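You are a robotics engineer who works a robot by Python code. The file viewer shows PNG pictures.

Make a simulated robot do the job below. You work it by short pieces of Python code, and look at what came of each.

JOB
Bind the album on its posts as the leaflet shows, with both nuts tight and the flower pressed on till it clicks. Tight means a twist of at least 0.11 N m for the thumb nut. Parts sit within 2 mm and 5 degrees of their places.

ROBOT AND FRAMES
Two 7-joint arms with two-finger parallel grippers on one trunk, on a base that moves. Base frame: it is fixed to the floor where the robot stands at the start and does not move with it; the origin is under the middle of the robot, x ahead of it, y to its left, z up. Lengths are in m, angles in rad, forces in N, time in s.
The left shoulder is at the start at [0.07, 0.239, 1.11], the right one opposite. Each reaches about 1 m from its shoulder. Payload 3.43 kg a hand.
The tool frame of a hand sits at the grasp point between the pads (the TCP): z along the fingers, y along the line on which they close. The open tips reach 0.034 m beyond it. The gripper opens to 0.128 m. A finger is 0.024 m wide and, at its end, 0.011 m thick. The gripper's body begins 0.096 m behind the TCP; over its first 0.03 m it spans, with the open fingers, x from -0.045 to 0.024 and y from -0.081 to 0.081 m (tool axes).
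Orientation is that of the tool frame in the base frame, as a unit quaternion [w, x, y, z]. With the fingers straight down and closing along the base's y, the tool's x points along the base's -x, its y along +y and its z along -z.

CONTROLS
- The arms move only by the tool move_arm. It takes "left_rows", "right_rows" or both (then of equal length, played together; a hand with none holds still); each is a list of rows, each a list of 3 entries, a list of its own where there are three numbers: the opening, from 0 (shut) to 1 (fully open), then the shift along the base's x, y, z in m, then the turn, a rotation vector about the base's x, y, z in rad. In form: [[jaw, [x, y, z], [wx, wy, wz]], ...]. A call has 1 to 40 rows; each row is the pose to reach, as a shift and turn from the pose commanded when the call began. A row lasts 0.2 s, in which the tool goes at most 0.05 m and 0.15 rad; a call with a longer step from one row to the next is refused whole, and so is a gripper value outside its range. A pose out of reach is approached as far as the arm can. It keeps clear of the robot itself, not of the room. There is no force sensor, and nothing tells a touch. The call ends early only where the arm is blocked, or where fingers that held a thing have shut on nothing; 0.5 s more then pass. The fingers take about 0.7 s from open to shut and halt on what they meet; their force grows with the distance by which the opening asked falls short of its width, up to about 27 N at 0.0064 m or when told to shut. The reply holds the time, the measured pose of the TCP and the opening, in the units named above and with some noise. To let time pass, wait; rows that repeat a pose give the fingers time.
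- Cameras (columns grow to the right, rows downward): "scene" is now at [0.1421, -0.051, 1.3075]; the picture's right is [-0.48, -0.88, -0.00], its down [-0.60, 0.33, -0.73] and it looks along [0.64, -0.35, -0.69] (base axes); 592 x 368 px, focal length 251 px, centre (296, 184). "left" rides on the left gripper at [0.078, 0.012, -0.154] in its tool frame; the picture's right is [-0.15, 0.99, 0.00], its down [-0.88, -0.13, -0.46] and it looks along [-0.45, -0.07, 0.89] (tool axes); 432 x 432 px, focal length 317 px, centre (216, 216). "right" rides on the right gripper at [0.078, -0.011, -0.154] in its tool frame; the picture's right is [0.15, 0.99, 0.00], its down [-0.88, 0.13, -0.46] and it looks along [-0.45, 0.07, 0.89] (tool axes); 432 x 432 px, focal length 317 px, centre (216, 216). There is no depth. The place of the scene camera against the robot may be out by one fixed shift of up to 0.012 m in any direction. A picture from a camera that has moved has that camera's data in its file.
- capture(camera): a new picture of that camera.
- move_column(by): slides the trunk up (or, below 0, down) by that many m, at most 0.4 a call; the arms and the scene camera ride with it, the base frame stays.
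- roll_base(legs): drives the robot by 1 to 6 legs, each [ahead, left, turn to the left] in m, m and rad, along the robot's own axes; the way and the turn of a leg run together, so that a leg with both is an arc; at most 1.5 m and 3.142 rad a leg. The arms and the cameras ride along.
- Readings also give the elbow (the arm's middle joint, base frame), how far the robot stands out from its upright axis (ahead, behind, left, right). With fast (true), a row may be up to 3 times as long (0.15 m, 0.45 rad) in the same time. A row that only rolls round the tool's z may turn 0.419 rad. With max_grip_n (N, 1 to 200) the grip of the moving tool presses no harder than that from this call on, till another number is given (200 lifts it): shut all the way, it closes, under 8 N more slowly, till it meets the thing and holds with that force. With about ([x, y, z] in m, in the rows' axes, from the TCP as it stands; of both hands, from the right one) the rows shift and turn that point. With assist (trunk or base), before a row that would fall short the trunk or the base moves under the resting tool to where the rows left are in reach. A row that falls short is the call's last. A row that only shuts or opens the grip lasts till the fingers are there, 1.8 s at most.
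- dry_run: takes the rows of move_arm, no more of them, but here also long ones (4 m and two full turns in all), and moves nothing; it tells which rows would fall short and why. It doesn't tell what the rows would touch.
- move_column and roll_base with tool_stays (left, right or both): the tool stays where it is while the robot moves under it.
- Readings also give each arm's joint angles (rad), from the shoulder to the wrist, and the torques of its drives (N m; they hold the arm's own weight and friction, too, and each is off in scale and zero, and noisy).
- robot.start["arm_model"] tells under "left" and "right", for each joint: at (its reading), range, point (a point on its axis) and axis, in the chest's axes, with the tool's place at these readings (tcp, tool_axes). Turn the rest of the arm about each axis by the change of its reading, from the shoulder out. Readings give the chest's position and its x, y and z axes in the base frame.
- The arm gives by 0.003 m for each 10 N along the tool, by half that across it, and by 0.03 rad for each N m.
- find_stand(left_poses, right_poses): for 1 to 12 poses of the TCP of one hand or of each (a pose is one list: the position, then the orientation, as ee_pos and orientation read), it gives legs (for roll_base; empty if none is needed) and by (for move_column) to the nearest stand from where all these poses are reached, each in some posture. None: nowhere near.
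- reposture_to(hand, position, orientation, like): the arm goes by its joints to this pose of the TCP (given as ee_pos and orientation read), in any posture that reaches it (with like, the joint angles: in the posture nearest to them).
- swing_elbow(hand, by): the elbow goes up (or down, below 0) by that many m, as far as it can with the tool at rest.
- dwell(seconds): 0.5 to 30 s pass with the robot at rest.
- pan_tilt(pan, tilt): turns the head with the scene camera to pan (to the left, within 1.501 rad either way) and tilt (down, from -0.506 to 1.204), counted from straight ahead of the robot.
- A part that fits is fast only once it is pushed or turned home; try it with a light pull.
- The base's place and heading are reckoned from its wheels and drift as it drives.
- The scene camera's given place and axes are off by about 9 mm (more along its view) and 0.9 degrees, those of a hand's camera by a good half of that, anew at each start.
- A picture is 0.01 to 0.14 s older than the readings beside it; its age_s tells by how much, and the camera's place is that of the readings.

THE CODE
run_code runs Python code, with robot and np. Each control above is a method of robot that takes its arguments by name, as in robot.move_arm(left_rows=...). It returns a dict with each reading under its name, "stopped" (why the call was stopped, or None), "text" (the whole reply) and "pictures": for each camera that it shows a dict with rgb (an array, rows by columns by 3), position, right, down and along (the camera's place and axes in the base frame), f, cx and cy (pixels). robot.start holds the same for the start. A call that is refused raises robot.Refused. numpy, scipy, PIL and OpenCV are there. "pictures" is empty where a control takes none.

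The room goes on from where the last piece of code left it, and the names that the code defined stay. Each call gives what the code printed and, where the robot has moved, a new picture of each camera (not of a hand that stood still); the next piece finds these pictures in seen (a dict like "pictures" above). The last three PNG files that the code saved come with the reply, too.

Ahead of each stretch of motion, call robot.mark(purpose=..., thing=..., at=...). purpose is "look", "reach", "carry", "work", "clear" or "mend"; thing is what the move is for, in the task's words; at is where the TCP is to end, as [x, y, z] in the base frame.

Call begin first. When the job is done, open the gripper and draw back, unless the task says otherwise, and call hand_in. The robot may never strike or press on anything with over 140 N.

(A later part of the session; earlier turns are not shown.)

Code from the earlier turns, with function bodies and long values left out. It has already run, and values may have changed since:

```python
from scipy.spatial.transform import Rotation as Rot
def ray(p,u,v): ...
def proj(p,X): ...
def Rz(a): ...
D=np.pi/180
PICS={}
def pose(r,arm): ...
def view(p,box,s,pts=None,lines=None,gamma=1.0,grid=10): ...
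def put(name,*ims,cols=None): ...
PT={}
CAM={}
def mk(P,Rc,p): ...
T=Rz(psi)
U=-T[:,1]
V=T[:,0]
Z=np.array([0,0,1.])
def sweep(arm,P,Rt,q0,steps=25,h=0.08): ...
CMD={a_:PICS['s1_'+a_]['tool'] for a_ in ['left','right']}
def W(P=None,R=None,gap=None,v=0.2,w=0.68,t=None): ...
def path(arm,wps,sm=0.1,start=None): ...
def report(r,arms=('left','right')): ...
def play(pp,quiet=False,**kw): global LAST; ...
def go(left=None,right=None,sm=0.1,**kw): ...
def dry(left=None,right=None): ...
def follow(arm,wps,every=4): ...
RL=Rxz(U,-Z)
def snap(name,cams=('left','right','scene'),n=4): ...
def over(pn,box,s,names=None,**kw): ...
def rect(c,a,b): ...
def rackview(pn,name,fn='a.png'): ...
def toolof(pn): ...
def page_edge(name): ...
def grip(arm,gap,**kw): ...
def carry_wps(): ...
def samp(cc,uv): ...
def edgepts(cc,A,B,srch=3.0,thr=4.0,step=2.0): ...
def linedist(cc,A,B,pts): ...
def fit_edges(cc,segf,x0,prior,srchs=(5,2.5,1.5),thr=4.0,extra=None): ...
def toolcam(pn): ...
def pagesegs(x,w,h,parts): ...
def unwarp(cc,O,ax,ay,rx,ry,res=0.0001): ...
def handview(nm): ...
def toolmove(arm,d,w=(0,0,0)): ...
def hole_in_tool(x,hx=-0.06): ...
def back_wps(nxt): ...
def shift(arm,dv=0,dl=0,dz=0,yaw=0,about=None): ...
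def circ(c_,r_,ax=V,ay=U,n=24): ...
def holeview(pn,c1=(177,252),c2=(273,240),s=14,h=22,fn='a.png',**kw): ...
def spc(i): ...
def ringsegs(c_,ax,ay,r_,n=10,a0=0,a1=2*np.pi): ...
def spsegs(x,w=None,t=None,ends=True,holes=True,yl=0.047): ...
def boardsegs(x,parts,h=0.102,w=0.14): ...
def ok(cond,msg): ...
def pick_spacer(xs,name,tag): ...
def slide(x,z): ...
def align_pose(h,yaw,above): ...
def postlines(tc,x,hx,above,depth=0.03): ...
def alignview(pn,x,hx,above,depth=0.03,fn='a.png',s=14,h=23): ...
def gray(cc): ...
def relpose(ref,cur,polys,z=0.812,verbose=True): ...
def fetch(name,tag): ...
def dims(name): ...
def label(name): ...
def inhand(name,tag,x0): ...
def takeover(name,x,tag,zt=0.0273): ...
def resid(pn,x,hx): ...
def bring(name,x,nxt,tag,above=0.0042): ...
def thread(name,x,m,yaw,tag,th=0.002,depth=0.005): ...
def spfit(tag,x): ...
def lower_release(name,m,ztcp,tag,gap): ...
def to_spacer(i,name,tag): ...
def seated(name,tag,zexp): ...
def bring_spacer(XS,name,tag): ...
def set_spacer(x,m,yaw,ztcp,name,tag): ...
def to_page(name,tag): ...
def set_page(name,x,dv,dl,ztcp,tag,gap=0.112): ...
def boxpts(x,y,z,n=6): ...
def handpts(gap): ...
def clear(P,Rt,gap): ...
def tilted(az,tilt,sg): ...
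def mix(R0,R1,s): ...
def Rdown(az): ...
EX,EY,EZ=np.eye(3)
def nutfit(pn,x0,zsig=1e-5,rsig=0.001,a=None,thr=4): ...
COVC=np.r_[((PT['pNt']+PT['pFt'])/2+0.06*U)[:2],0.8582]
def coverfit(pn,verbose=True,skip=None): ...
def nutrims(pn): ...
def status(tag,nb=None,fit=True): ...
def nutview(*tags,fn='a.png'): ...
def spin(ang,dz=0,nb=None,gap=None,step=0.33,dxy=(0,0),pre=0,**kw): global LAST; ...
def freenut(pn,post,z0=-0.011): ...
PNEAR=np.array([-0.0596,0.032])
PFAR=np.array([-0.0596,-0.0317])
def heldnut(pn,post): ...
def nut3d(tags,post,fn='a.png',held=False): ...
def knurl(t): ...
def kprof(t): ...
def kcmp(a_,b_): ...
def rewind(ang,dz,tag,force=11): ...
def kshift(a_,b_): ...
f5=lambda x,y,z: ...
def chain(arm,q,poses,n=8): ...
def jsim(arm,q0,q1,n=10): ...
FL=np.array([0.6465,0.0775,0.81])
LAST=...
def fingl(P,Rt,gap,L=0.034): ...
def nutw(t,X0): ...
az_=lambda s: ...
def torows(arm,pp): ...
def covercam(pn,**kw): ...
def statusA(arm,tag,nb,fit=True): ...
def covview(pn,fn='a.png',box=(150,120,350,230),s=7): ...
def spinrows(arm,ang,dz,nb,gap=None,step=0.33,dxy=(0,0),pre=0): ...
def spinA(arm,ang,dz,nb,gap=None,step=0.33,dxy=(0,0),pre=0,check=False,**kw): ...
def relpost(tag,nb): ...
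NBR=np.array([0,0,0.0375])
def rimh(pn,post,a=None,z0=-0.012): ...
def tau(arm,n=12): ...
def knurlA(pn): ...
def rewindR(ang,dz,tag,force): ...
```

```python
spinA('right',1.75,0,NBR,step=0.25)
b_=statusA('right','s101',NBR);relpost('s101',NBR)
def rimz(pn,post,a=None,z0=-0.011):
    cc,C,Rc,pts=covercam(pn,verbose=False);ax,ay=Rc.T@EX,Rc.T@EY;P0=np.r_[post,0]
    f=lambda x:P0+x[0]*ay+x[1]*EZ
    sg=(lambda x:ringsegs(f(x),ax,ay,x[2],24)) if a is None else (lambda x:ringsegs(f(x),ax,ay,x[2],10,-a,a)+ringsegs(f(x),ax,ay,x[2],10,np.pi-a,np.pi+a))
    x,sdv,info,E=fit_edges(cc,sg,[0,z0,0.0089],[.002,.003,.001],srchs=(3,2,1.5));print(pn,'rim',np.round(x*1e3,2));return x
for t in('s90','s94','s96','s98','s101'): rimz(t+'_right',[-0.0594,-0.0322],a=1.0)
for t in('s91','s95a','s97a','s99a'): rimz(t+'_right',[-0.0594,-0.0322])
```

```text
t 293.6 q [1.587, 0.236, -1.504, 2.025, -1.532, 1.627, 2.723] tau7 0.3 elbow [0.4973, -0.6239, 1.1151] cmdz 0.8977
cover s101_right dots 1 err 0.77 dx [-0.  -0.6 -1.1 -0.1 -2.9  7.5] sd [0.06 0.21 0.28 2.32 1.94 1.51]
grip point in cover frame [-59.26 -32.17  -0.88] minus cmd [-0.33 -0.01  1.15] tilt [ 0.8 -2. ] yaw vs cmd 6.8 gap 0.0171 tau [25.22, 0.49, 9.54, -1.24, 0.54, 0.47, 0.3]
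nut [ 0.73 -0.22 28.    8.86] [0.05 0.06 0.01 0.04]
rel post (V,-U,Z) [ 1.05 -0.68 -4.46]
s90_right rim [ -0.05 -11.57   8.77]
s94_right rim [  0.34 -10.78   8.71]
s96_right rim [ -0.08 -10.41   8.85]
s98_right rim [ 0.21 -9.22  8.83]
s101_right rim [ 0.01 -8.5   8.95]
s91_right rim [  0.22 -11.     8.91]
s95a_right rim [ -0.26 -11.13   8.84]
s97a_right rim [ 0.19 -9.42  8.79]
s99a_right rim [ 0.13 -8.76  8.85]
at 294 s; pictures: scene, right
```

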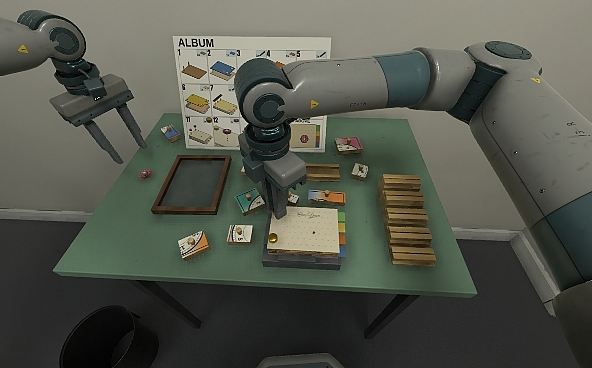

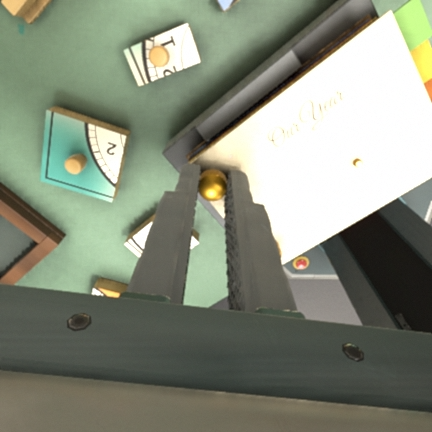

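```python
spinA('right',0.18,0,NBR,step=0.1)
b_=statusA('right','s102',NBR);relpost('s102',NBR)
import io,contextlib
def yawlag(pn):
    p=PICS[pn];arm=p['cam'];C,Rc,pts=coverfit(pn,False);Rcmd=p['cmd'][arm][1]
    Rm=pose(p['read'],arm)[1]
    print(pn,'t',p['read']['time'],'az',round(np.arctan2(Rcmd[1,0],Rcmd[0,0])/D),'yaw vs cmd (cover)',round(Rot.from_matrix(RL@Rc.T@Rcmd.T).as_rotvec()[2]*1e3,1),'(reading)',round(Rot.from_matrix(p['tool'][1]@Rcmd.T).as_rotvec()[2]*1e3,1),'gap',p['read'][arm+'_finger_gap'],'tau7',p['read'][arm+'_joint torques'][6],'j7',p['read'][arm+'_joint angles'][6])
for pn in PICS:
    p=PICS[pn]
    if 'read' in p and p.get('cam')=='left' and 150<p['read']['time']<218:
        try: yawlag(pn)
        except Exception as e: print(pn,e)
for pn in PICS:
    p=PICS[pn]
    if 'read' in p and p.get('cam')=='right' and 249<p['read']['time']: yawlag(pn)
```

```text
t 294.6 q [1.587, 0.239, -1.504, 2.032, -1.539, 1.621, 2.911] tau7 0.23 elbow [0.4979, -0.6281, 1.1158] cmdz 0.8977
cover s102_right dots 4 err 0.27 dx [-0.2  0.2 -0.2 -4.3 -3.1  8.2] sd [0.05 0.11 0.19 2.71 1.77 1.59]
grip point in cover frame [-59.43 -32.67  -1.72] minus cmd [-0.5  -0.51  0.31] tilt [ -6.5 -11.5] yaw vs cmd 4.8 gap 0.0168 tau [24.7, 1.01, 9.6, -1.14, 0.93, 0.49, 0.23]
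nut [ 0.38 -0.02 28.    8.73] [0.04 0.06 0.01 0.03]
rel post (V,-U,Z) [ 0.93 -0.87 -4.77]
s43_left t 150.4 az -10 yaw vs cmd (cover) -2.7 (reading) -2.7 gap 0.0169 tau7 -0.07 j7 0.635
s44_left t 154.2 az 50 yaw vs cmd (cover) -0.7 (reading) 2.6 gap 0.0169 tau7 0.04 j7 2.724
s45_left t 155.4 az 50 yaw vs cmd (cover) -0.7 (reading) 2.5 gap 0.0169 tau7 -0.04 j7 2.733
s46_left t 157.8 az -105 yaw vs cmd (cover) 5.0 (reading) 3.3 gap 0.0169 tau7 -0.05 j7 0.077
s47_left t 160.3 az 98 yaw vs cmd (cover) 2.9 (reading) 3.7 gap 0.0169 tau7 -0.05 j7 -2.658
s48_left t 165.1 az 50 yaw vs cmd (cover) 1.5 (reading) 5.6 gap 0.0282 tau7 0.02 j7 2.735
s49_left t 166.1 az 50 yaw vs cmd (cover) 1.0 (reading) 4.1 gap 0.0174 tau7 -0.06 j7 2.733
s50_left t 168.6 az -105 yaw vs cmd (cover) 5.4 (reading) 0.9 gap 0.0174 tau7 -0.05 j7 0.072
s51_left t 171.1 az 98 yaw vs cmd (cover) 3.7 (reading) 2.7 gap 0.0172 tau7 -0.04 j7 -2.663
s52_left t 172.2 az 98 yaw vs cmd (cover) -1.0 (reading) -0.8 gap 0.0279 tau7 0.0 j7 -2.658
s53_left t 174.2 az -105 yaw vs cmd (cover) 1.5 (reading) 2.7 gap 0.0279 tau7 0.01 j7 0.072
s54_left t 176.3 az 50 yaw vs cmd (cover) 0.6 (reading) 2.1 gap 0.0279 tau7 0.03 j7 2.731
s55_left t 178.1 az 50 yaw vs cmd (cover) -0.1 (reading) 0.4 gap 0.0175 tau7 0.06 j7 2.738
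s56_left t 180.6 az -105 yaw vs cmd (cover) 4.1 (reading) 1.2 gap 0.0175 tau7 -0.01 j7 0.08
s57_left t 183.1 az 98 yaw vs cmd (cover) 2.8 (reading) 2.2 gap 0.0175 tau7 -0.02 j7 -2.66
s58_left t 183.9 az 93 yaw vs cmd (cover) 1.1 (reading) -0.4 gap 0.0175 tau7 -0.03 j7 -2.754
s59_left t 188.1 az 50 yaw vs cmd (cover) 5.3 (reading) 7.2 gap 0.0274 tau7 0.02 j7 2.744
s60_left t 189.0 az 50 yaw vs cmd (cover) 3.6 (reading) 3.9 gap 0.017 tau7 -0.07 j7 2.738
s61_left t 191.5 az -105 yaw vs cmd (cover) -6.1 (reading) -1.4 gap 0.017 tau7 -0.03 j7 0.075
s62_left t 194.0 az 98 yaw vs cmd (cover) 2.4 (reading) 1.7 gap 0.017 tau7 -0.06 j7 -2.662
s63_left t 194.8 az 93 yaw vs cmd (cover) 8.8 (reading) 7.2 gap 0.017 tau7 -0.06 j7 -2.744
s64_left t 198.8 az 50 yaw vs cmd (cover) 1.4 (reading) 2.4 gap 0.0272 tau7 0.12 j7 2.74
s65_left t 200.1 az 50 yaw vs cmd (cover) 3.2 (reading) 1.3 gap 0.0176 tau7 -0.06 j7 2.745
s66_left t 202.7 az -105 yaw vs cmd (cover) -2.2 (reading) 0.1 gap 0.0172 tau7 0.05 j7 0.077
s67_left t 205.3 az 98 yaw vs cmd (cover) -1.5 (reading) -1.1 gap 0.0173 tau7 0.03 j7 -2.662
s68_left t 206.0 az 93 yaw vs cmd (cover) 4.6 (reading) 4.5 gap 0.0173 tau7 -0.06 j7 -2.744
s69_left t 208.1 az 89 yaw vs cmd (cover) 2.1 (reading) 4.0 gap 0.0169 tau7 -0.13 j7 -2.812
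s70_left t 210.1 az 81 yaw vs cmd (cover) 3.7 (reading) 4.0 gap 0.0168 tau7 -0.11 j7 -2.939
s71_left t 212.5 az -153 yaw vs cmd (cover) -3.3 (reading) 4.9 gap 0.0266 tau7 0.01 j7 -0.756
s72_left t 213.5 az -153 yaw vs cmd (cover) -2.6 (reading) 4.4 gap 0.0166 tau7 0.03 j7 -0.756
s73_left t 215.3 az 152 yaw vs cmd (cover) 0.2 (reading) -1.1 gap 0.0166 tau7 -0.1 j7 -1.714
s73b_left t 215.3 az 152 yaw vs cmd (cover) 0.2 (reading) -1.1 gap 0.0166 tau7 -0.1 j7 -1.714
s74_left t 216.2 az 137 yaw vs cmd (cover) 9.3 (reading) 8.4 gap 0.0167 tau7 -0.12 j7 -1.96
s76_left t 216.9 az 137 yaw vs cmd (cover) 3.1 (reading) 2.5 gap 0.0298 tau7 -0.04 j7 -1.967
s87_right t 249.1 az -108 yaw vs cmd (cover) 4.7 (reading) 1.6 gap 0.0172 tau7 0.16 j7 -2.604
s88_right t 250.4 az -108 yaw vs cmd (cover) 3.5 (reading) 0.3 gap 0.0172 tau7 0.07 j7 -2.604
s89_right t 251.9 az -108 yaw vs cmd (cover) -2.0 (reading) -0.9 gap 0.0172 tau7 0.08 j7 -2.602
s90_right t 256.3 az -53 yaw vs cmd (cover) -4.4 (reading) -3.0 gap 0.0172 tau7 0.09 j7 2.728
s91_right t 256.9 az -53 yaw vs cmd (cover) -5.7 (reading) -1.0 gap 0.0273 tau7 0.02 j7 2.73
s92_right t 260.6 az -101 yaw vs cmd (cover) -6.4 (reading) -0.6 gap 0.0273 tau7 0.08 j7 -2.723
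s93_right t 261.8 az -101 yaw vs cmd (cover) -6.2 (reading) -0.9 gap 0.017 tau7 0.0 j7 -2.719
s94_right t 265.9 az -53 yaw vs cmd (cover) -5.8 (reading) -3.6 gap 0.017 tau7 0.05 j7 2.728
s94b_right t 265.9 az -53 yaw vs cmd (cover) -5.9 (reading) -3.6 gap 0.017 tau7 0.05 j7 2.728
s95a_right t 266.7 az -53 yaw vs cmd (cover) -9.1 (reading) -5.5 gap 0.0268 tau7 0.03 j7 2.73
s95_right t 270.1 az -101 yaw vs cmd (cover) -3.9 (reading) 0.6 gap 0.0268 tau7 0.01 j7 -2.728
s95g_right t 270.7 az -101 yaw vs cmd (cover) 3.5 (reading) 0.6 gap 0.0171 tau7 0.1 j7 -2.726
s96_right t 274.8 az -53 yaw vs cmd (cover) -4.0 (reading) -3.1 gap 0.0171 tau7 0.16 j7 2.728
s97a_right t 275.4 az -53 yaw vs cmd (cover) -9.3 (reading) -7.1 gap 0.027 tau7 -0.02 j7 2.73
s97_right t 278.9 az -101 yaw vs cmd (cover) -3.6 (reading) -1.0 gap 0.027 tau7 0.04 j7 -2.726
s97g_right t 279.5 az -101 yaw vs cmd (cover) -0.3 (reading) -0.6 gap 0.0168 tau7 0.07 j7 -2.723
s98_right t 283.6 az -53 yaw vs cmd (cover) -6.1 (reading) -2.6 gap 0.0165 tau7 0.09 j7 2.731
s99a_right t 284.3 az -53 yaw vs cmd (cover) -10.0 (reading) -7.4 gap 0.0267 tau7 0.05 j7 2.733
s99_right t 287.9 az -101 yaw vs cmd (cover) -3.9 (reading) 1.0 gap 0.0267 tau7 0.04 j7 -2.726
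s99g_right t 288.4 az -101 yaw vs cmd (cover) -1.3 (reading) 1.1 gap 0.0168 tau7 0.08 j7 -2.726
s100_right t 291.6 az 47 yaw vs cmd (cover) 0.6 (reading) -0.1 gap 0.0167 tau7 0.16 j7 0.976
s101_right t 293.6 az -53 yaw vs cmd (cover) 6.8 (reading) -0.7 gap 0.0171 tau7 0.3 j7 2.723
s102_right t 294.6 az -64 yaw vs cmd (cover) 4.8 (reading) -3.4 gap 0.0168 tau7 0.23 j7 2.911
at 295 s; pictures: scene, right
```

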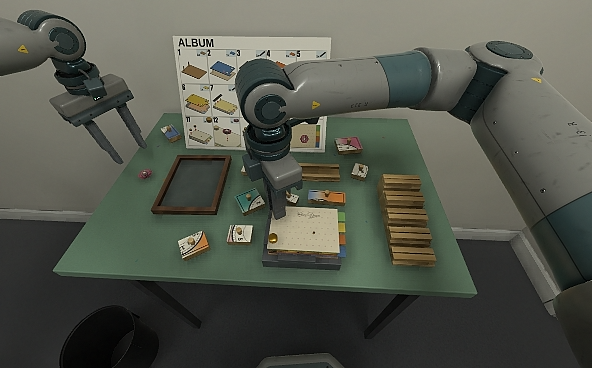

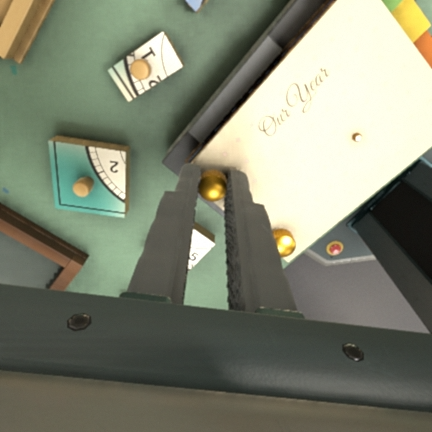

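```python
P0,R0=CMD['right'];a0=np.arctan2(R0[1,0],R0[0,0]);a1=15*D
PB=np.r_[PT['pNt'][:2]+[-0.0001,-0.0006],0.8977];az_=lambda s:Rdown(a0+(a1-a0)*s)
wr=[W(P0+0.02*Z,az_(0.22),v=0.06),W(PB+0.02*Z,az_(0.75),v=0.08),W(PB,az_(1),v=0.035)]
for P,Rm,j in path('right',wr): print(np.round((P-PB)@T*1e3,1))
r=dry(right=wr);ok('every row' in r['text'],'dry')
robot.mark(purpose='reach',thing='first thumb nut',at=list(map(float,PB)))
grip('right',0.031,quiet=True)
snap('s103',('right',));yawlag('s103_right');rimz('s103_right',[-0.0594,-0.0322])
go(right=wr)
b_=statusA('right','s104',NBR,fit=False);xb,_=nutfit('s104_right',[0,0,0.029,0.0089]);P,Rt=PICS['s104_right']['tool'];print((P+Rt@NBR-PT['pNt'])@T*1e3)
covview('s104_right',box=(130,60,400,260),s=5)
```

```text
[64.1 -0.4  1.4]
[64.1 -0.4  8.5]
[63.5 -0.4 16.4]
[56.8 -0.3 19.9]
[45.1 -0.3 20. ]
[33.8 -0.2 20. ]
[22.6 -0.1 20. ]
[11.3 -0.1 20. ]
[ 1.9 -0.  18.6]
[-0.   0.  13.1]
[-0.   0.   6.6]
[-0.   0.   1.1]
[-0.  0. -0.]
13 rows: every row is in reach
s103_right t 295.2 az -64 yaw vs cmd (cover) 2.3 (reading) -4.3 gap 0.0308 tau7 0.04 j7 2.909
s103_right rim [ 0.29 -9.13  8.73]
t 298.2 stopped None chest z 1.1143
right pos [ 0.3947 -0.2801  0.8976] err mm [ 0.2  0.1 -0.1] rot mrad [1.7 2.2 1.1] gap 0.0308 
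   q [1.55, 0.185, -1.487, 2.176, -1.546, 1.646, 1.735] tau [24.23, 0.55, 9.64, -1.39, -0.14, -0.09, 0.12] elbow [0.4992, -0.6037, 1.1073]
cover s104_right dots 15 err 0.28 dx [-0.1 -1.6 -1.4  3.8 -0.6  6.1] sd [0.04 0.07 0.17 1.83 1.8  0.68]
grip point in cover frame [-57.46  32.12  -0.3 ] minus cmd [1.83 0.15 1.7 ] tilt [0.9 0.6] yaw vs cmd 5.4 gap 0.0308 tau [24.23, 0.55, 9.64, -1.39, -0.14, -0.09, 0.12]
nut [ 1.66 -1.82 29.    8.89] [0.05 0.04 0.01 0.03]
[-0.5417 -0.8223 -4.5603]
at 298 s; pictures: scene, right, a.png
```

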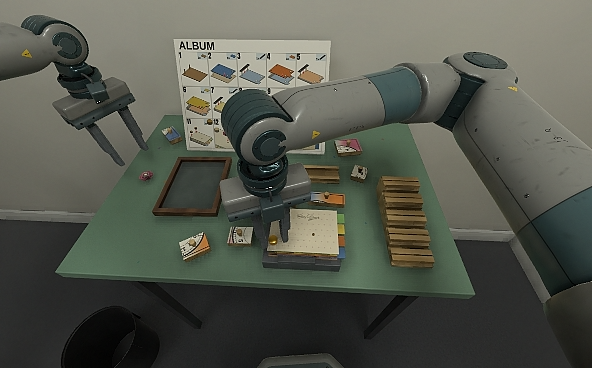

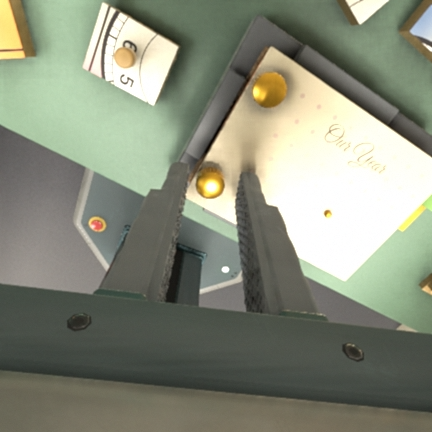

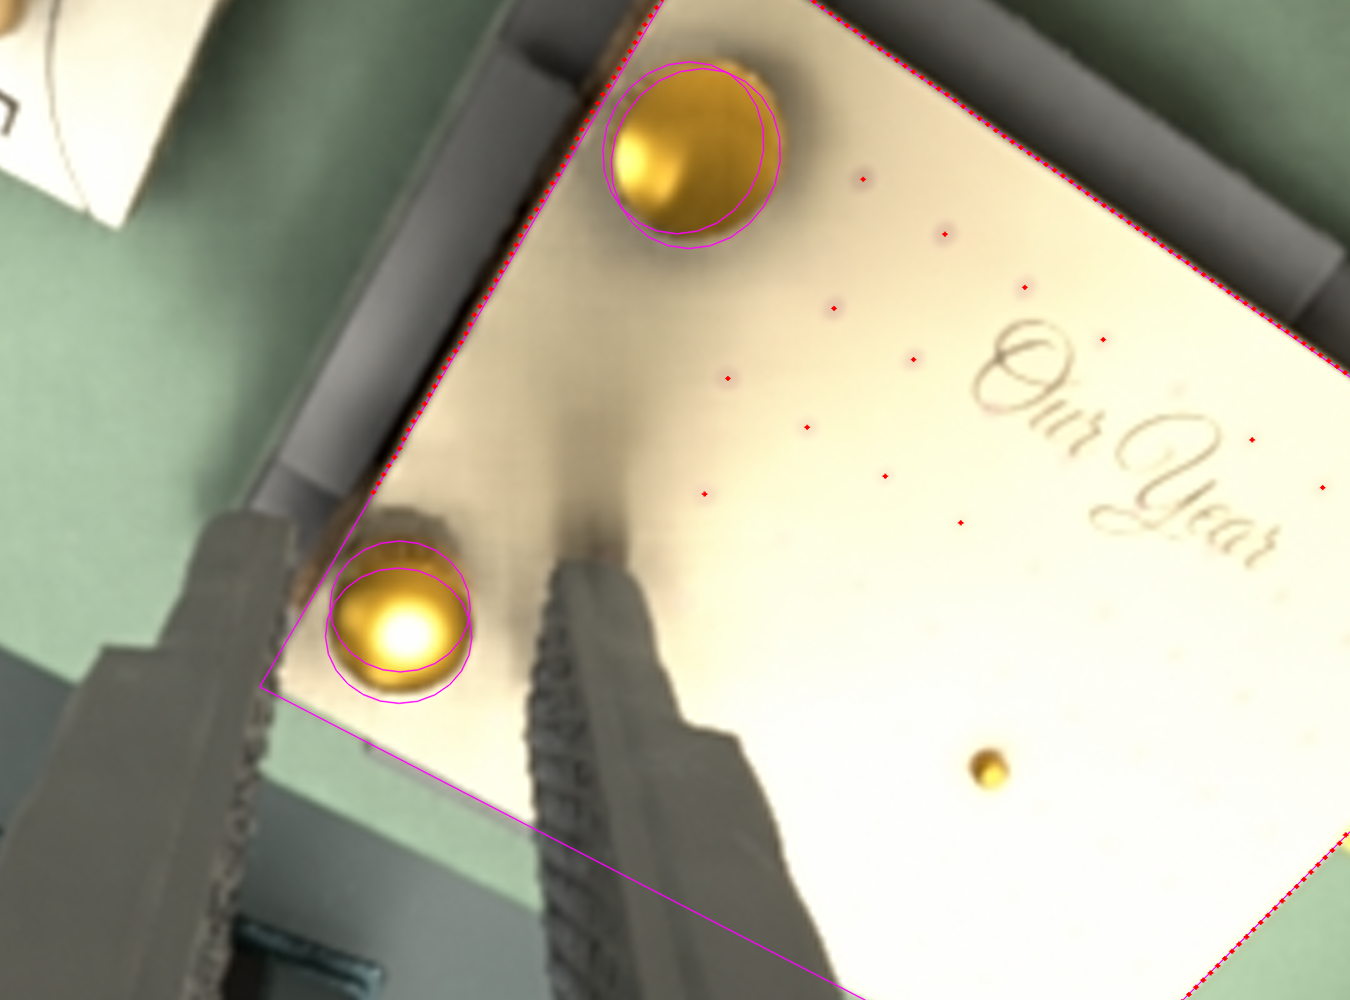

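```python
robot.mark(purpose='work',thing='first thumb nut',at=list(map(float,PB)))
go(right=[W(*toolmove('right',[0.0014,-0.0015,-0.0002]),v=0.02)],quiet=True)
snap('s105',('right',));xb,_=nutfit('s105_right',[0,0,0.028,0.0089]);ok(abs(xb[0])<0.002 and abs(xb[1]+0.0002)<0.0013,'nut off');print('tau7',LAST['right_joint torques'][6])
grip('right',0.0,max_grip_n=200,quiet=True)
snap('s106',('right',),n=8);yawlag('s106_right');nutfit('s106_right',[0,0,0.028,0.0089],a=1.0)
spinA('right',0.9,0,NBR,step=0.2)
snap('s107',('right',),n=8);yawlag('s107_right');nutfit('s107_right',[0,0,0.028,0.0089],a=1.0)
covview('s107_right',box=(100,20,400,260),s=4)
```

```text
nut [ 0.97 -0.44 28.    8.85] [0.05 0.05 0.01 0.03]
tau7 0.07
s106_right t 299.5 az 15 yaw vs cmd (cover) 3.6 (reading) -0.1 gap 0.0169 tau7 0.08 j7 1.731
nut [ 1.12 -0.24 28.    8.86] [0.04 0.06 0.01 0.03]
t 301.2 q [1.555, 0.18, -1.491, 2.169, -1.543, 1.642, 2.63] tau7 0.19 elbow [0.5003, -0.6006, 1.1095] cmdz 0.8979
s107_right t 301.2 az -37 yaw vs cmd (cover) 10.9 (reading) -1.2 gap 0.0168 tau7 0.19 j7 2.63
nut [ 1.41 -0.28 28.    8.73] [0.04 0.06 0.01 0.03]
at 301 s; pictures: scene, right, a.png
```

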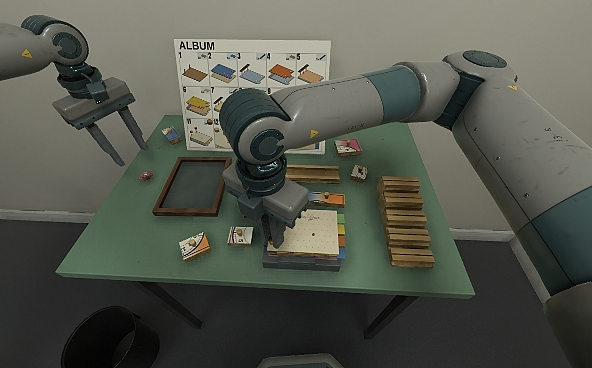

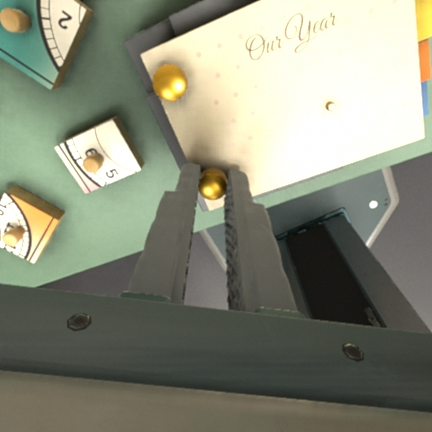

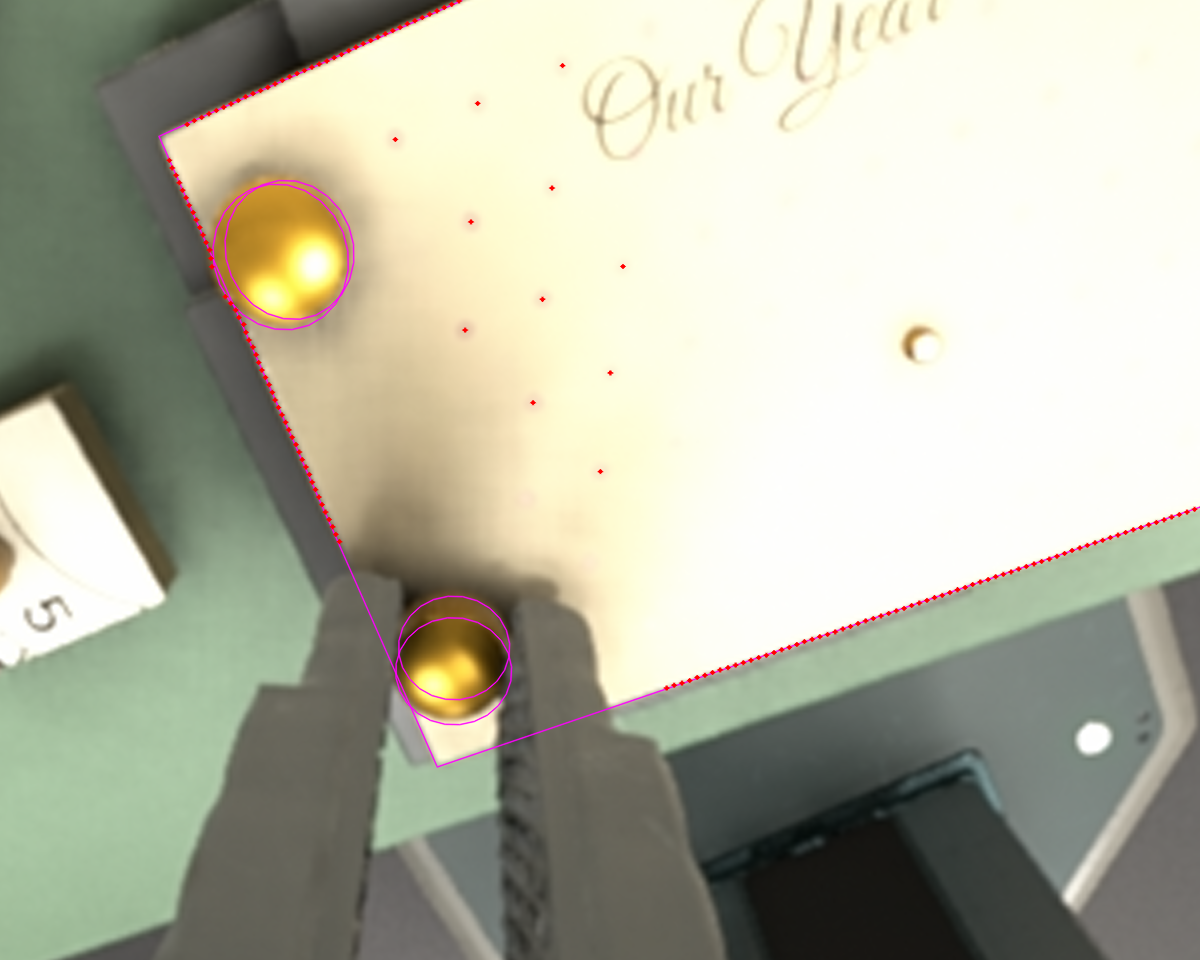

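```python
P,Rt=CMD['right'];r=play({'right':[(P,Rz(-0.28)@Rt,0.0)]},quiet=True);print(r['time'],r['right_joint angles'],r['right_joint torques'])
snap('s108',('right','scene'),n=8);yawlag('s108_right');nutfit('s108_right',[0,0,0.028,0.0089],a=1.0)
for t in('s104','s107','s108'):
    C,Rc,pts=coverfit(t+'_right');P,Rt=PICS[t+'_right']['tool'];print('cover centre shift (V,-U,Z)',(P+Rt@C-COVC)@T*1e3,'rot',Rot.from_matrix(Rt@Rc@RL.T).as_rotvec()*1e3)
put('a.png',view(CAM['s108_scene'],(240,190,360,280),8),view(CAM['s108_right'],(110,0,432,240),3))
```

```text
301.8 [1.555, 0.182, -1.491, 2.169, -1.541, 1.639, 2.906] [24.19, 0.28, 10.46, -1.66, 0.05, 0.06, 0.24]
s108_right t 301.8 az -53 yaw vs cmd (cover) 16.0 (reading) 3.8 gap 0.0169 tau7 0.24 j7 2.906
nut [ 1.25 -0.34 28.    8.74] [0.05 0.08 0.01 0.05]
cover s104_right dots 15 err 0.28 dx [-0.1 -1.6 -1.4  3.8 -0.6  6.1] sd [0.04 0.07 0.17 1.83 1.8  0.68]
cover centre shift (V,-U,Z) [-0.7113  1.4256  1.4218] rot [ 3.4938  1.5544 -6.0945]
cover s107_right dots 11 err 0.2 dx [-0.4 -0.9 -0.6  0.4 -4.6 12.1] sd [0.03 0.03 0.08 1.37 1.79 0.58]
cover centre shift (V,-U,Z) [0.1342 0.9414 0.6397] rot [  3.0247   3.4192 -12.1142]
cover s108_right dots 11 err 0.21 dx [-0.4  0.  -0.9  1.7  1.3 12.2] sd [0.03 0.04 0.08 1.72 2.14 0.55]
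cover centre shift (V,-U,Z) [-0.3007  0.2793  0.8597] rot [ -0.0239  -2.1371 -12.2053]
at 302 s; pictures: scene, right, a.png
```

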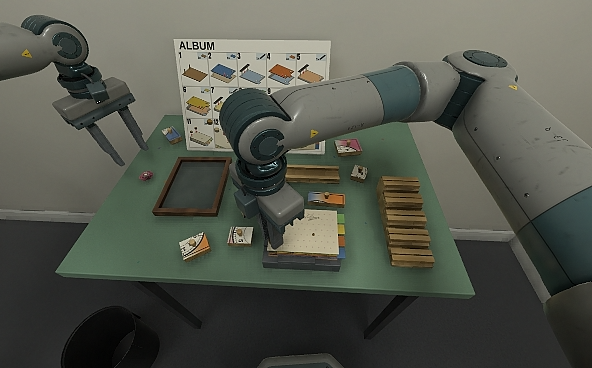

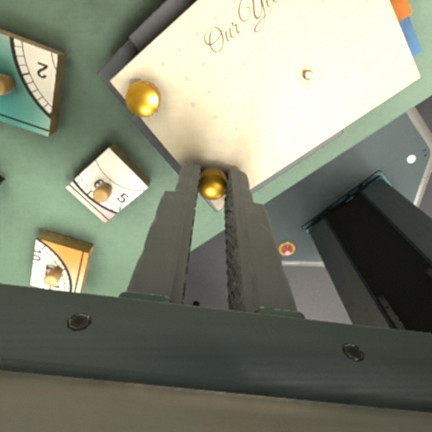

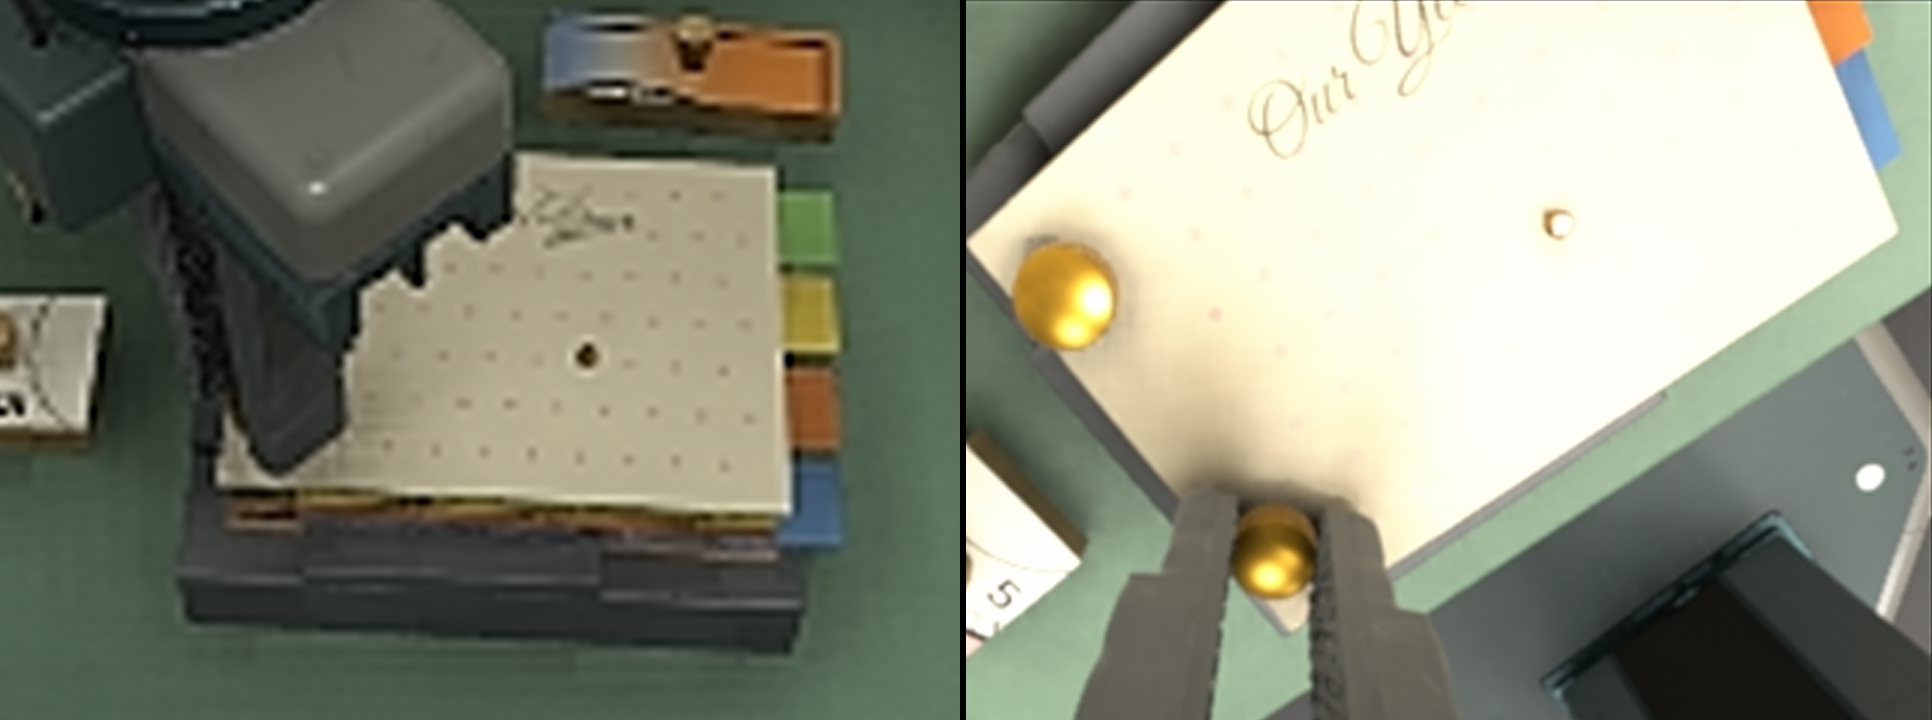

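```python
snap('s109',('left',),n=8);report(LAST,('left',))
ims=[]
for t in('s41_left','s42_left','s77_left','s109_left'):
    ims.append(unwarp(CAM[t],FL,U,-V,(-.0245,.0245),(-.0245,.0245)))
c=CAM['s109_left'];c_=proj(c,FL).astype(int)
ims.append(view(c,(c_[0]-30,c_[1]-30,c_[0]+30,c_[1]+30),8,gamma=.8))
sc=CAM['s108_scene'];c_=proj(sc,FL).astype(int);ims.append(view(sc,(c_[0]-12,c_[1]-12,c_[0]+12,c_[1]+12),20,gamma=.7))
put('a.png',*ims,cols=3)
# other views of the flower
ims=[]
for k,c in CAM.items():
    try:
        d=FL-c['position'];uv=proj(c,FL);h,w=c['rgb'].shape[:2]
        if d@c['along']>0 and 5<uv[0]<w-5 and 5<uv[1]<(300 if w==432 else h) and w==432:
            print(k,np.round(uv),round(np.linalg.norm(d),3),'elev',round(np.arcsin(-d[2]/np.linalg.norm(d))/D))
    except Exception as e: pass
```

```text
t 301.8 stopped None chest z 1.1143
left pos [0.6461 0.0787 0.9139] err mm [-3.   3.   0.1] rot mrad [ 1.8 -3.6  2.9] gap 0.0565 
   q [1.854, 0.909, -1.908, 1.56, -1.403, 1.459, -1.581] tau [25.89, -3.6, 7.1, 0.01, 0.37, -0.54, 0.0] elbow [0.3477, 0.2425, 1.1879]
s0_left [310. 220.] 0.596 elev 58
s3_right [253. 155.] 1.075 elev 17
s4_right [270. 106.] 0.964 elev 8
s5_right [272. 109.] 0.922 elev 8
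s6_right [355.  39.] 0.733 elev 20
s7_right [354.  41.] 0.734 elev 20
s8_right [355.  38.] 0.734 elev 20
s9_right [226. 113.] 0.969 elev 10
s18_right [226. 117.] 0.913 elev 11
s19_right [354.  40.] 0.734 elev 20
s20_right [353.  39.] 0.734 elev 20
s21_right [286. 103.] 0.982 elev 7
s25_right [290. 105.] 0.928 elev 8
s26_right [355.  38.] 0.733 elev 20
s27_right [354.  38.] 0.734 elev 20
s28_right [240. 111.] 0.969 elev 9
s31_right [241. 114.] 0.914 elev 10
s32_right [355.  39.] 0.735 elev 20
s33_right [356.  38.] 0.734 elev 20
s34_right [254. 108.] 0.973 elev 9
s37_right [257. 112.] 0.919 elev 9
s38_right [354.  38.] 0.736 elev 20
s39_right [355.  39.] 0.735 elev 20
s40_right [323.  60.] 0.885 elev 17
s41_left [133.  46.] 0.207 elev 77
s41_right [323.  61.] 0.885 elev 17
s42_left [127.  53.] 0.184 elev 76
s43_left [125.  50.] 0.184 elev 76
s44_right [323.  60.] 0.886 elev 16
s52_right [323.  60.] 0.886 elev 17
s53_right [323.  60.] 0.886 elev 17
s54_right [323.  60.] 0.886 elev 17
s75_right [323.  61.] 0.886 elev 17
s77_left [216. 160.] 0.266 elev 73
s109_left [217. 159.] 0.266 elev 73
at 302 s; pictures: a.png
```

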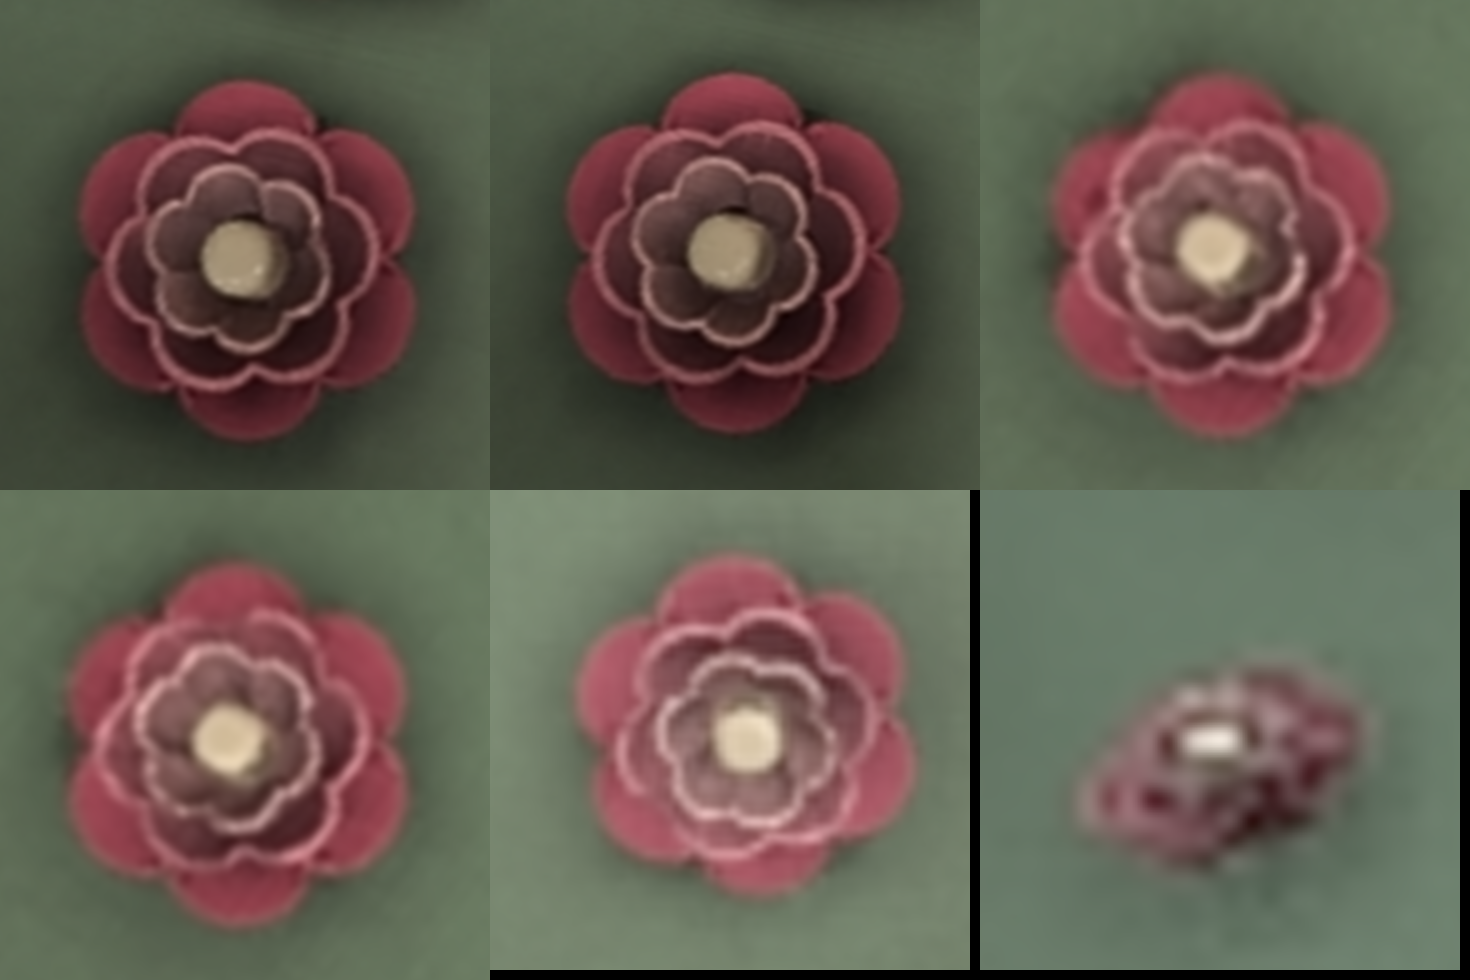

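```python
ims=[]
for t in('s6_right','s19_right','s26_right','s38_right','s40_right','s75_right','s5_right','s25_right'):
    c=CAM[t];d=FL-c['position'];d[2]=0;d/=np.linalg.norm(d);ims.append(unwarp(c,FL,np.cross(d,Z),-Z,(-.035,.035),(-.025,.025),0.0002))
put('a.png',*ims,cols=4)
sc=CAM['s78_scene'];ims=[view(sc,(183,117,325,152),11)]
put('b.png',*ims)
X12=None
# leaflet panel 13 in any hand picture
o,d=ray(sc,260,134);n=V*0.862-Z*0.508;p0=0.75*V+0.803*Z;X12=o+d*((p0-o)@n)/(d@n);up=V*0.508+Z*0.862;ims=[];L=[]
for k,c in CAM.items():
    try:
        d=X12-c['position'];uv=proj(c,X12);h,w=c['rgb'].shape[:2]
        if w==432 and d@c['along']>0 and 20<uv[0]<w-20 and 20<uv[1]<290: L.append((np.linalg.norm(d),k))
    except Exception: pass
L.sort();print(L[:12])
put('c.png',*[unwarp(CAM[k],X12,U,-up,(-.075,.075),(-.05,.05),0.0003) for _,k in L[:9]],cols=3)
```

```text
[(np.float64(0.5211159712593637), 's20_left'), (np.float64(0.5212066228974529), 's39a_left'), (np.float64(0.5217990563097796), 's33a_left'), (np.float64(0.5220009303704652), 's20a_left'), (np.float64(0.5223762881916194), 's8_left'), (np.float64(0.5224186649865178), 's7_left'), (np.float64(0.5224510201689961), 's33_left'), (np.float64(0.5225965569742077), 's39_left'), (np.float64(0.5237570292664973), 's27_left'), (np.float64(0.5239384491347159), 's27a_left'), (np.float64(0.5514523809151403), 's31_left'), (np.float64(0.5517348531638456), 's25_left')]
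at 302 s; pictures: a.png, b.png, c.png
```

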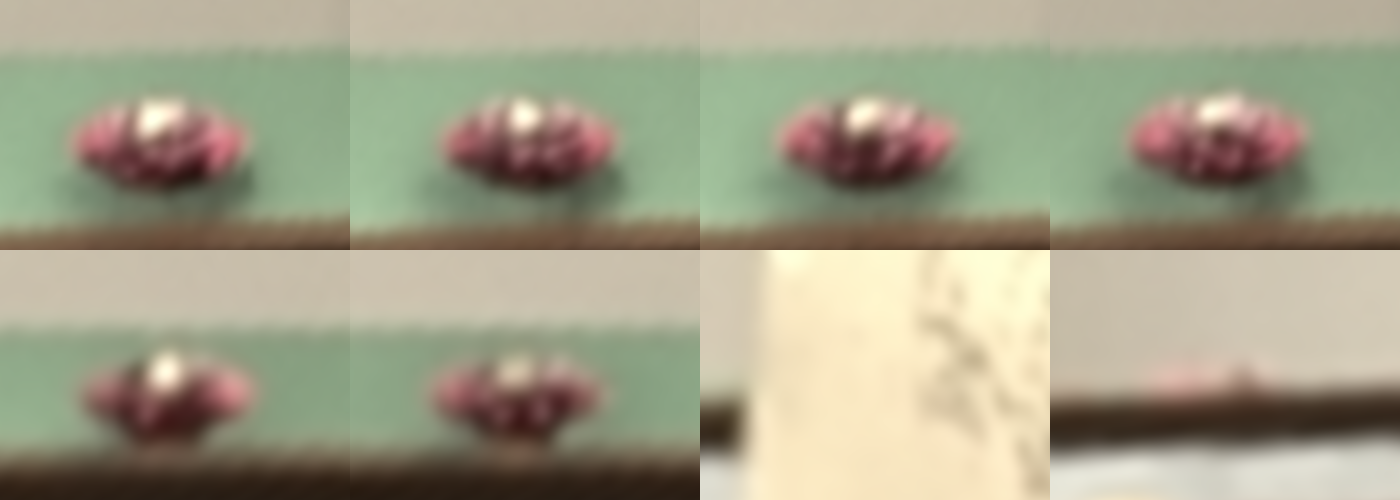

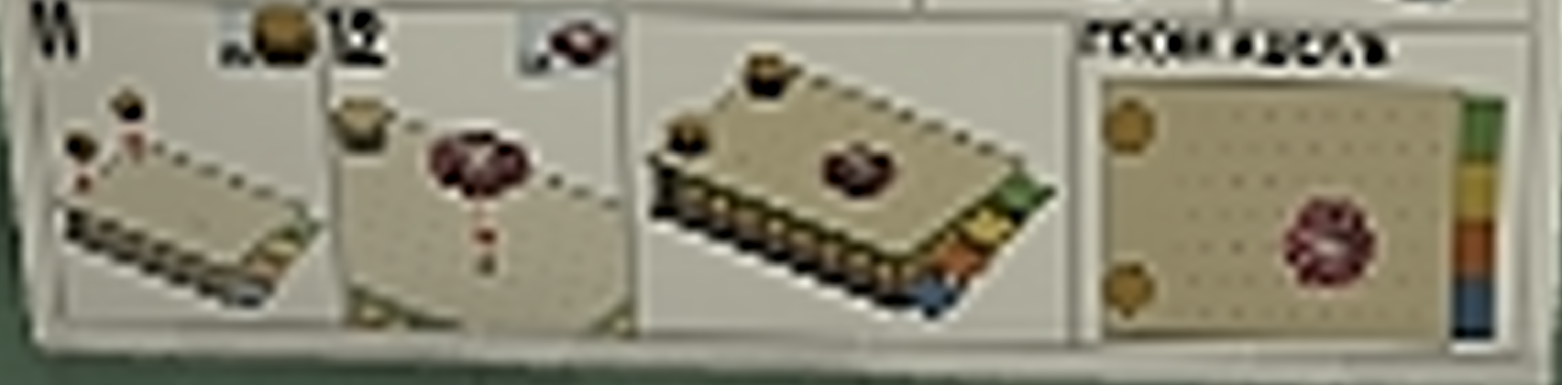

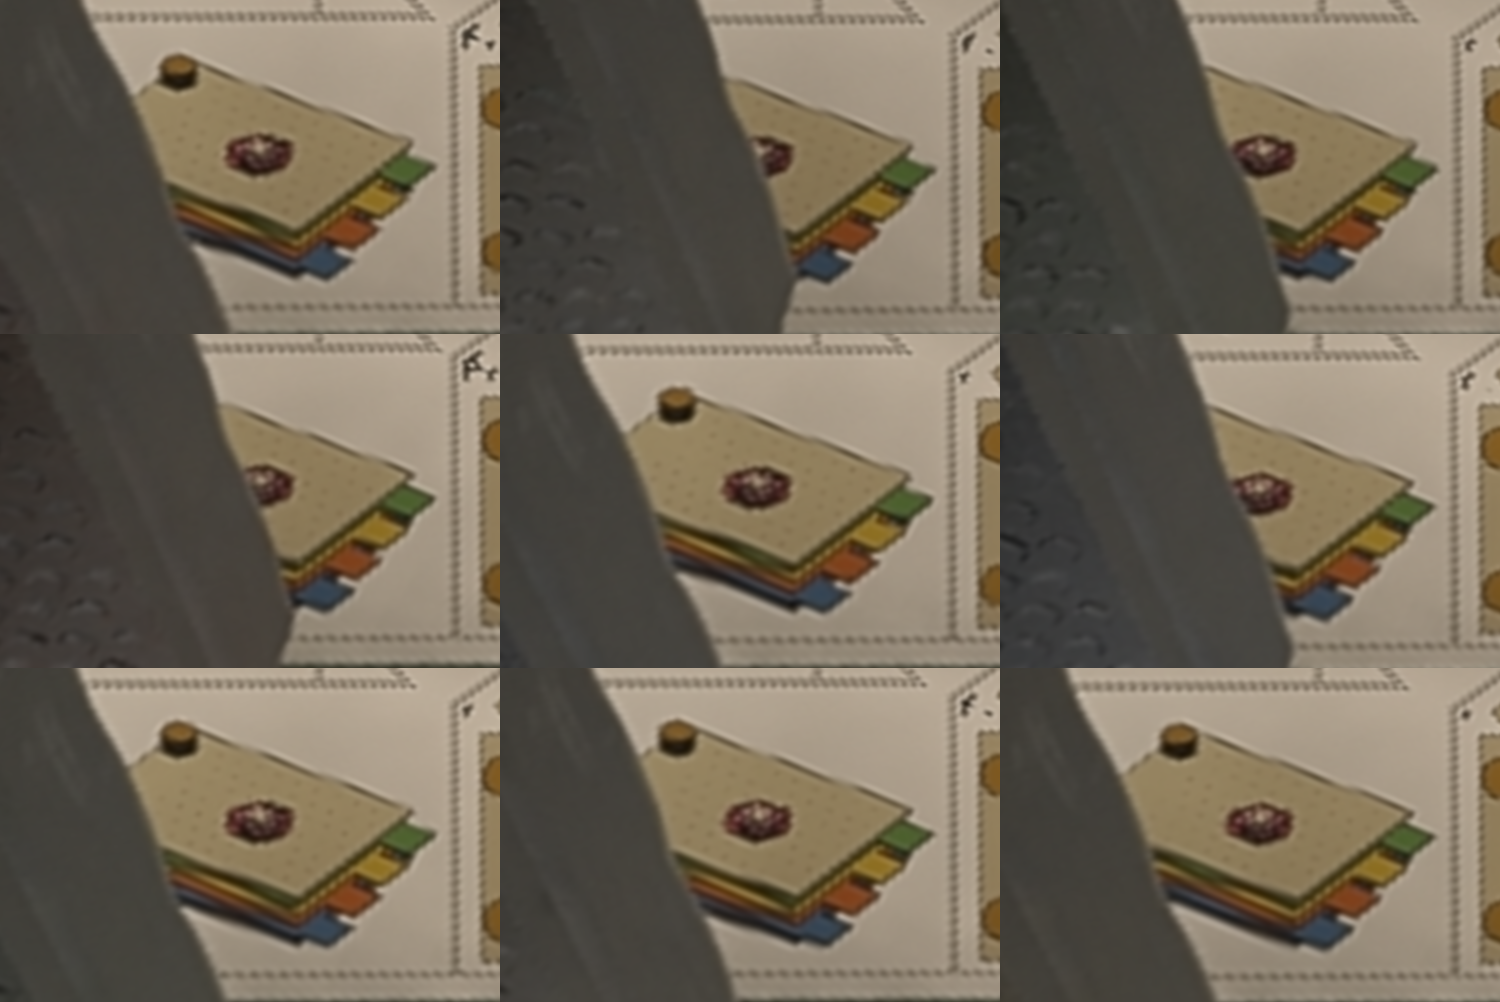

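```python
def flsegs(c_,ax,ay,yaw,Rr,rp=0.0078):
    out=[]
    for k in range(6):
        a_=yaw+k*np.pi/3;d=np.cos(a_)*ax+np.sin(a_)*ay;t=-np.sin(a_)*ax+np.cos(a_)*ay
        out+=ringsegs(c_+(Rr-rp)*d,d,t,rp,9,-0.8,0.8)
    return out
def flfit(c,X0,ax,ay,yaw,pri=(.003,.003,1e-5,.1,.001)):
    x,sd,info,E=fit_edges(c,lambda x:flsegs(x[:3],ax,ay,x[3],x[4]),np.r_[X0,yaw,0.0183],list(pri),srchs=(3,2,1.2));print(np.round(x[:3],4),'yaw',round(x[3]/D,1),'R',round(x[4]*1e3,2));return x,np.vstack([e for e in E if len(e)])
xs=[]
for t in('s41_left','s42_left','s43_left','s77_left','s109_left'):
    x,E=flfit(CAM[t],np.array([0.646,0.0785,0.807]),EX,EY,-5.5*D);xs.append(x)
c=CAM['s109_left'];put('b.png',view(c,(187,129,247,189),10,pts=E))
FLc=(xs[-1]+xs[-2])[:3]/2;yawF=np.mean([x[3] for x in xs])
offs=np.mean([PICS[t]['tool'][0]-CMD['left'][0] for t in('s77_left','s109_left')],0);print(FLc,offs,yawF/D)
P0,R0=CMD['right'];PR=np.array([0.42,-0.62,1.01])
wr=[W(P0+0.05*Z,v=0.12),W(np.array([0.40,-0.40,0.99]),Rdown(-40*D)),W(PR,Rdown(-20*D))]
r=dry(right=wr);ok('every row' in r['text'],'dry')
robot.mark(purpose='clear',thing='thumb nuts',at=list(map(float,PR)))
grip('right',0.031,quiet=True);print(LAST['right_joint torques'])
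go(right=wr)
GF=np.r_[FLc[:2],0.8385]-offs;RF=Rdown(yawF+240*D)
robot.mark(purpose='reach',thing='flower',at=list(map(float,GF)))
go(left=[W(GF+0.02*Z,RF,0.052,v=0.1),W(GF,v=0.04)])
snap('s110',('left','scene'),n=6);P,Rt=PICS['s110_left']['tool'];print(P)
x,E=flfit(CAM['s110_left'],FLc,EX,EY,yawF);print('in tool',Rt.T@(x[:3]-P))
sc=CAM['s110_scene'];c_=proj(sc,FL).astype(int)
put('a.png',view(CAM['s110_left'],(160,145,275,245),7,pts=E,gamma=.8),view(sc,(c_[0]-18,c_[1]-20,c_[0]+18,c_[1]+14),20,gamma=.7))
```

```text
[0.6452 0.0781 0.807 ] yaw -5.5 R 18.28
[0.6459 0.0784 0.807 ] yaw -5.4 R 18.28
[0.6449 0.0783 0.807 ] yaw -5.4 R 18.27
[0.646  0.0786 0.807 ] yaw -5.5 R 18.31
[0.6461 0.079  0.807 ] yaw -5.5 R 18.36
[0.6461 0.0788 0.807 ] [-0.0022  0.0033  0.0003] -5.456991715572555
13 rows: every row is in reach
[23.85, 0.24, 9.76, -1.55, 0.16, 0.11, -0.02]
t 306.3 stopped None chest z 1.1139
right pos [ 0.4206 -0.6205  1.0103] err mm [ 0.6 -0.5  0.3] rot mrad [ 0.7  3.9 -2.6] gap 0.0311 
   q [1.667, 1.086, -1.234, 2.32, -1.241, 1.843, 1.644] tau [18.02, -1.14, 8.64, -3.11, 0.0, 0.03, 0.05] elbow [0.2978, -0.9222, 1.1464]
t 308.2 stopped None chest z 1.1139
left pos [0.6467 0.0778 0.8395] err mm [-1.6  2.3  1.3] rot mrad [ 3.6 -2.6  2.2] gap 0.053 
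   q [1.73, 0.906, -1.92, 1.559, -1.473, 1.346, -1.569] tau [26.29, -1.97, 6.52, 0.45, 0.35, -0.54, -0.04] elbow [0.3551, 0.2379, 1.149]
[0.6468 0.0772 0.8396]
[0.6465 0.079  0.807 ] yaw -5.3 R 18.31
in tool [-0.0012  0.0014  0.0326]
at 308 s; pictures: scene, right, left, b.png, a.png
```

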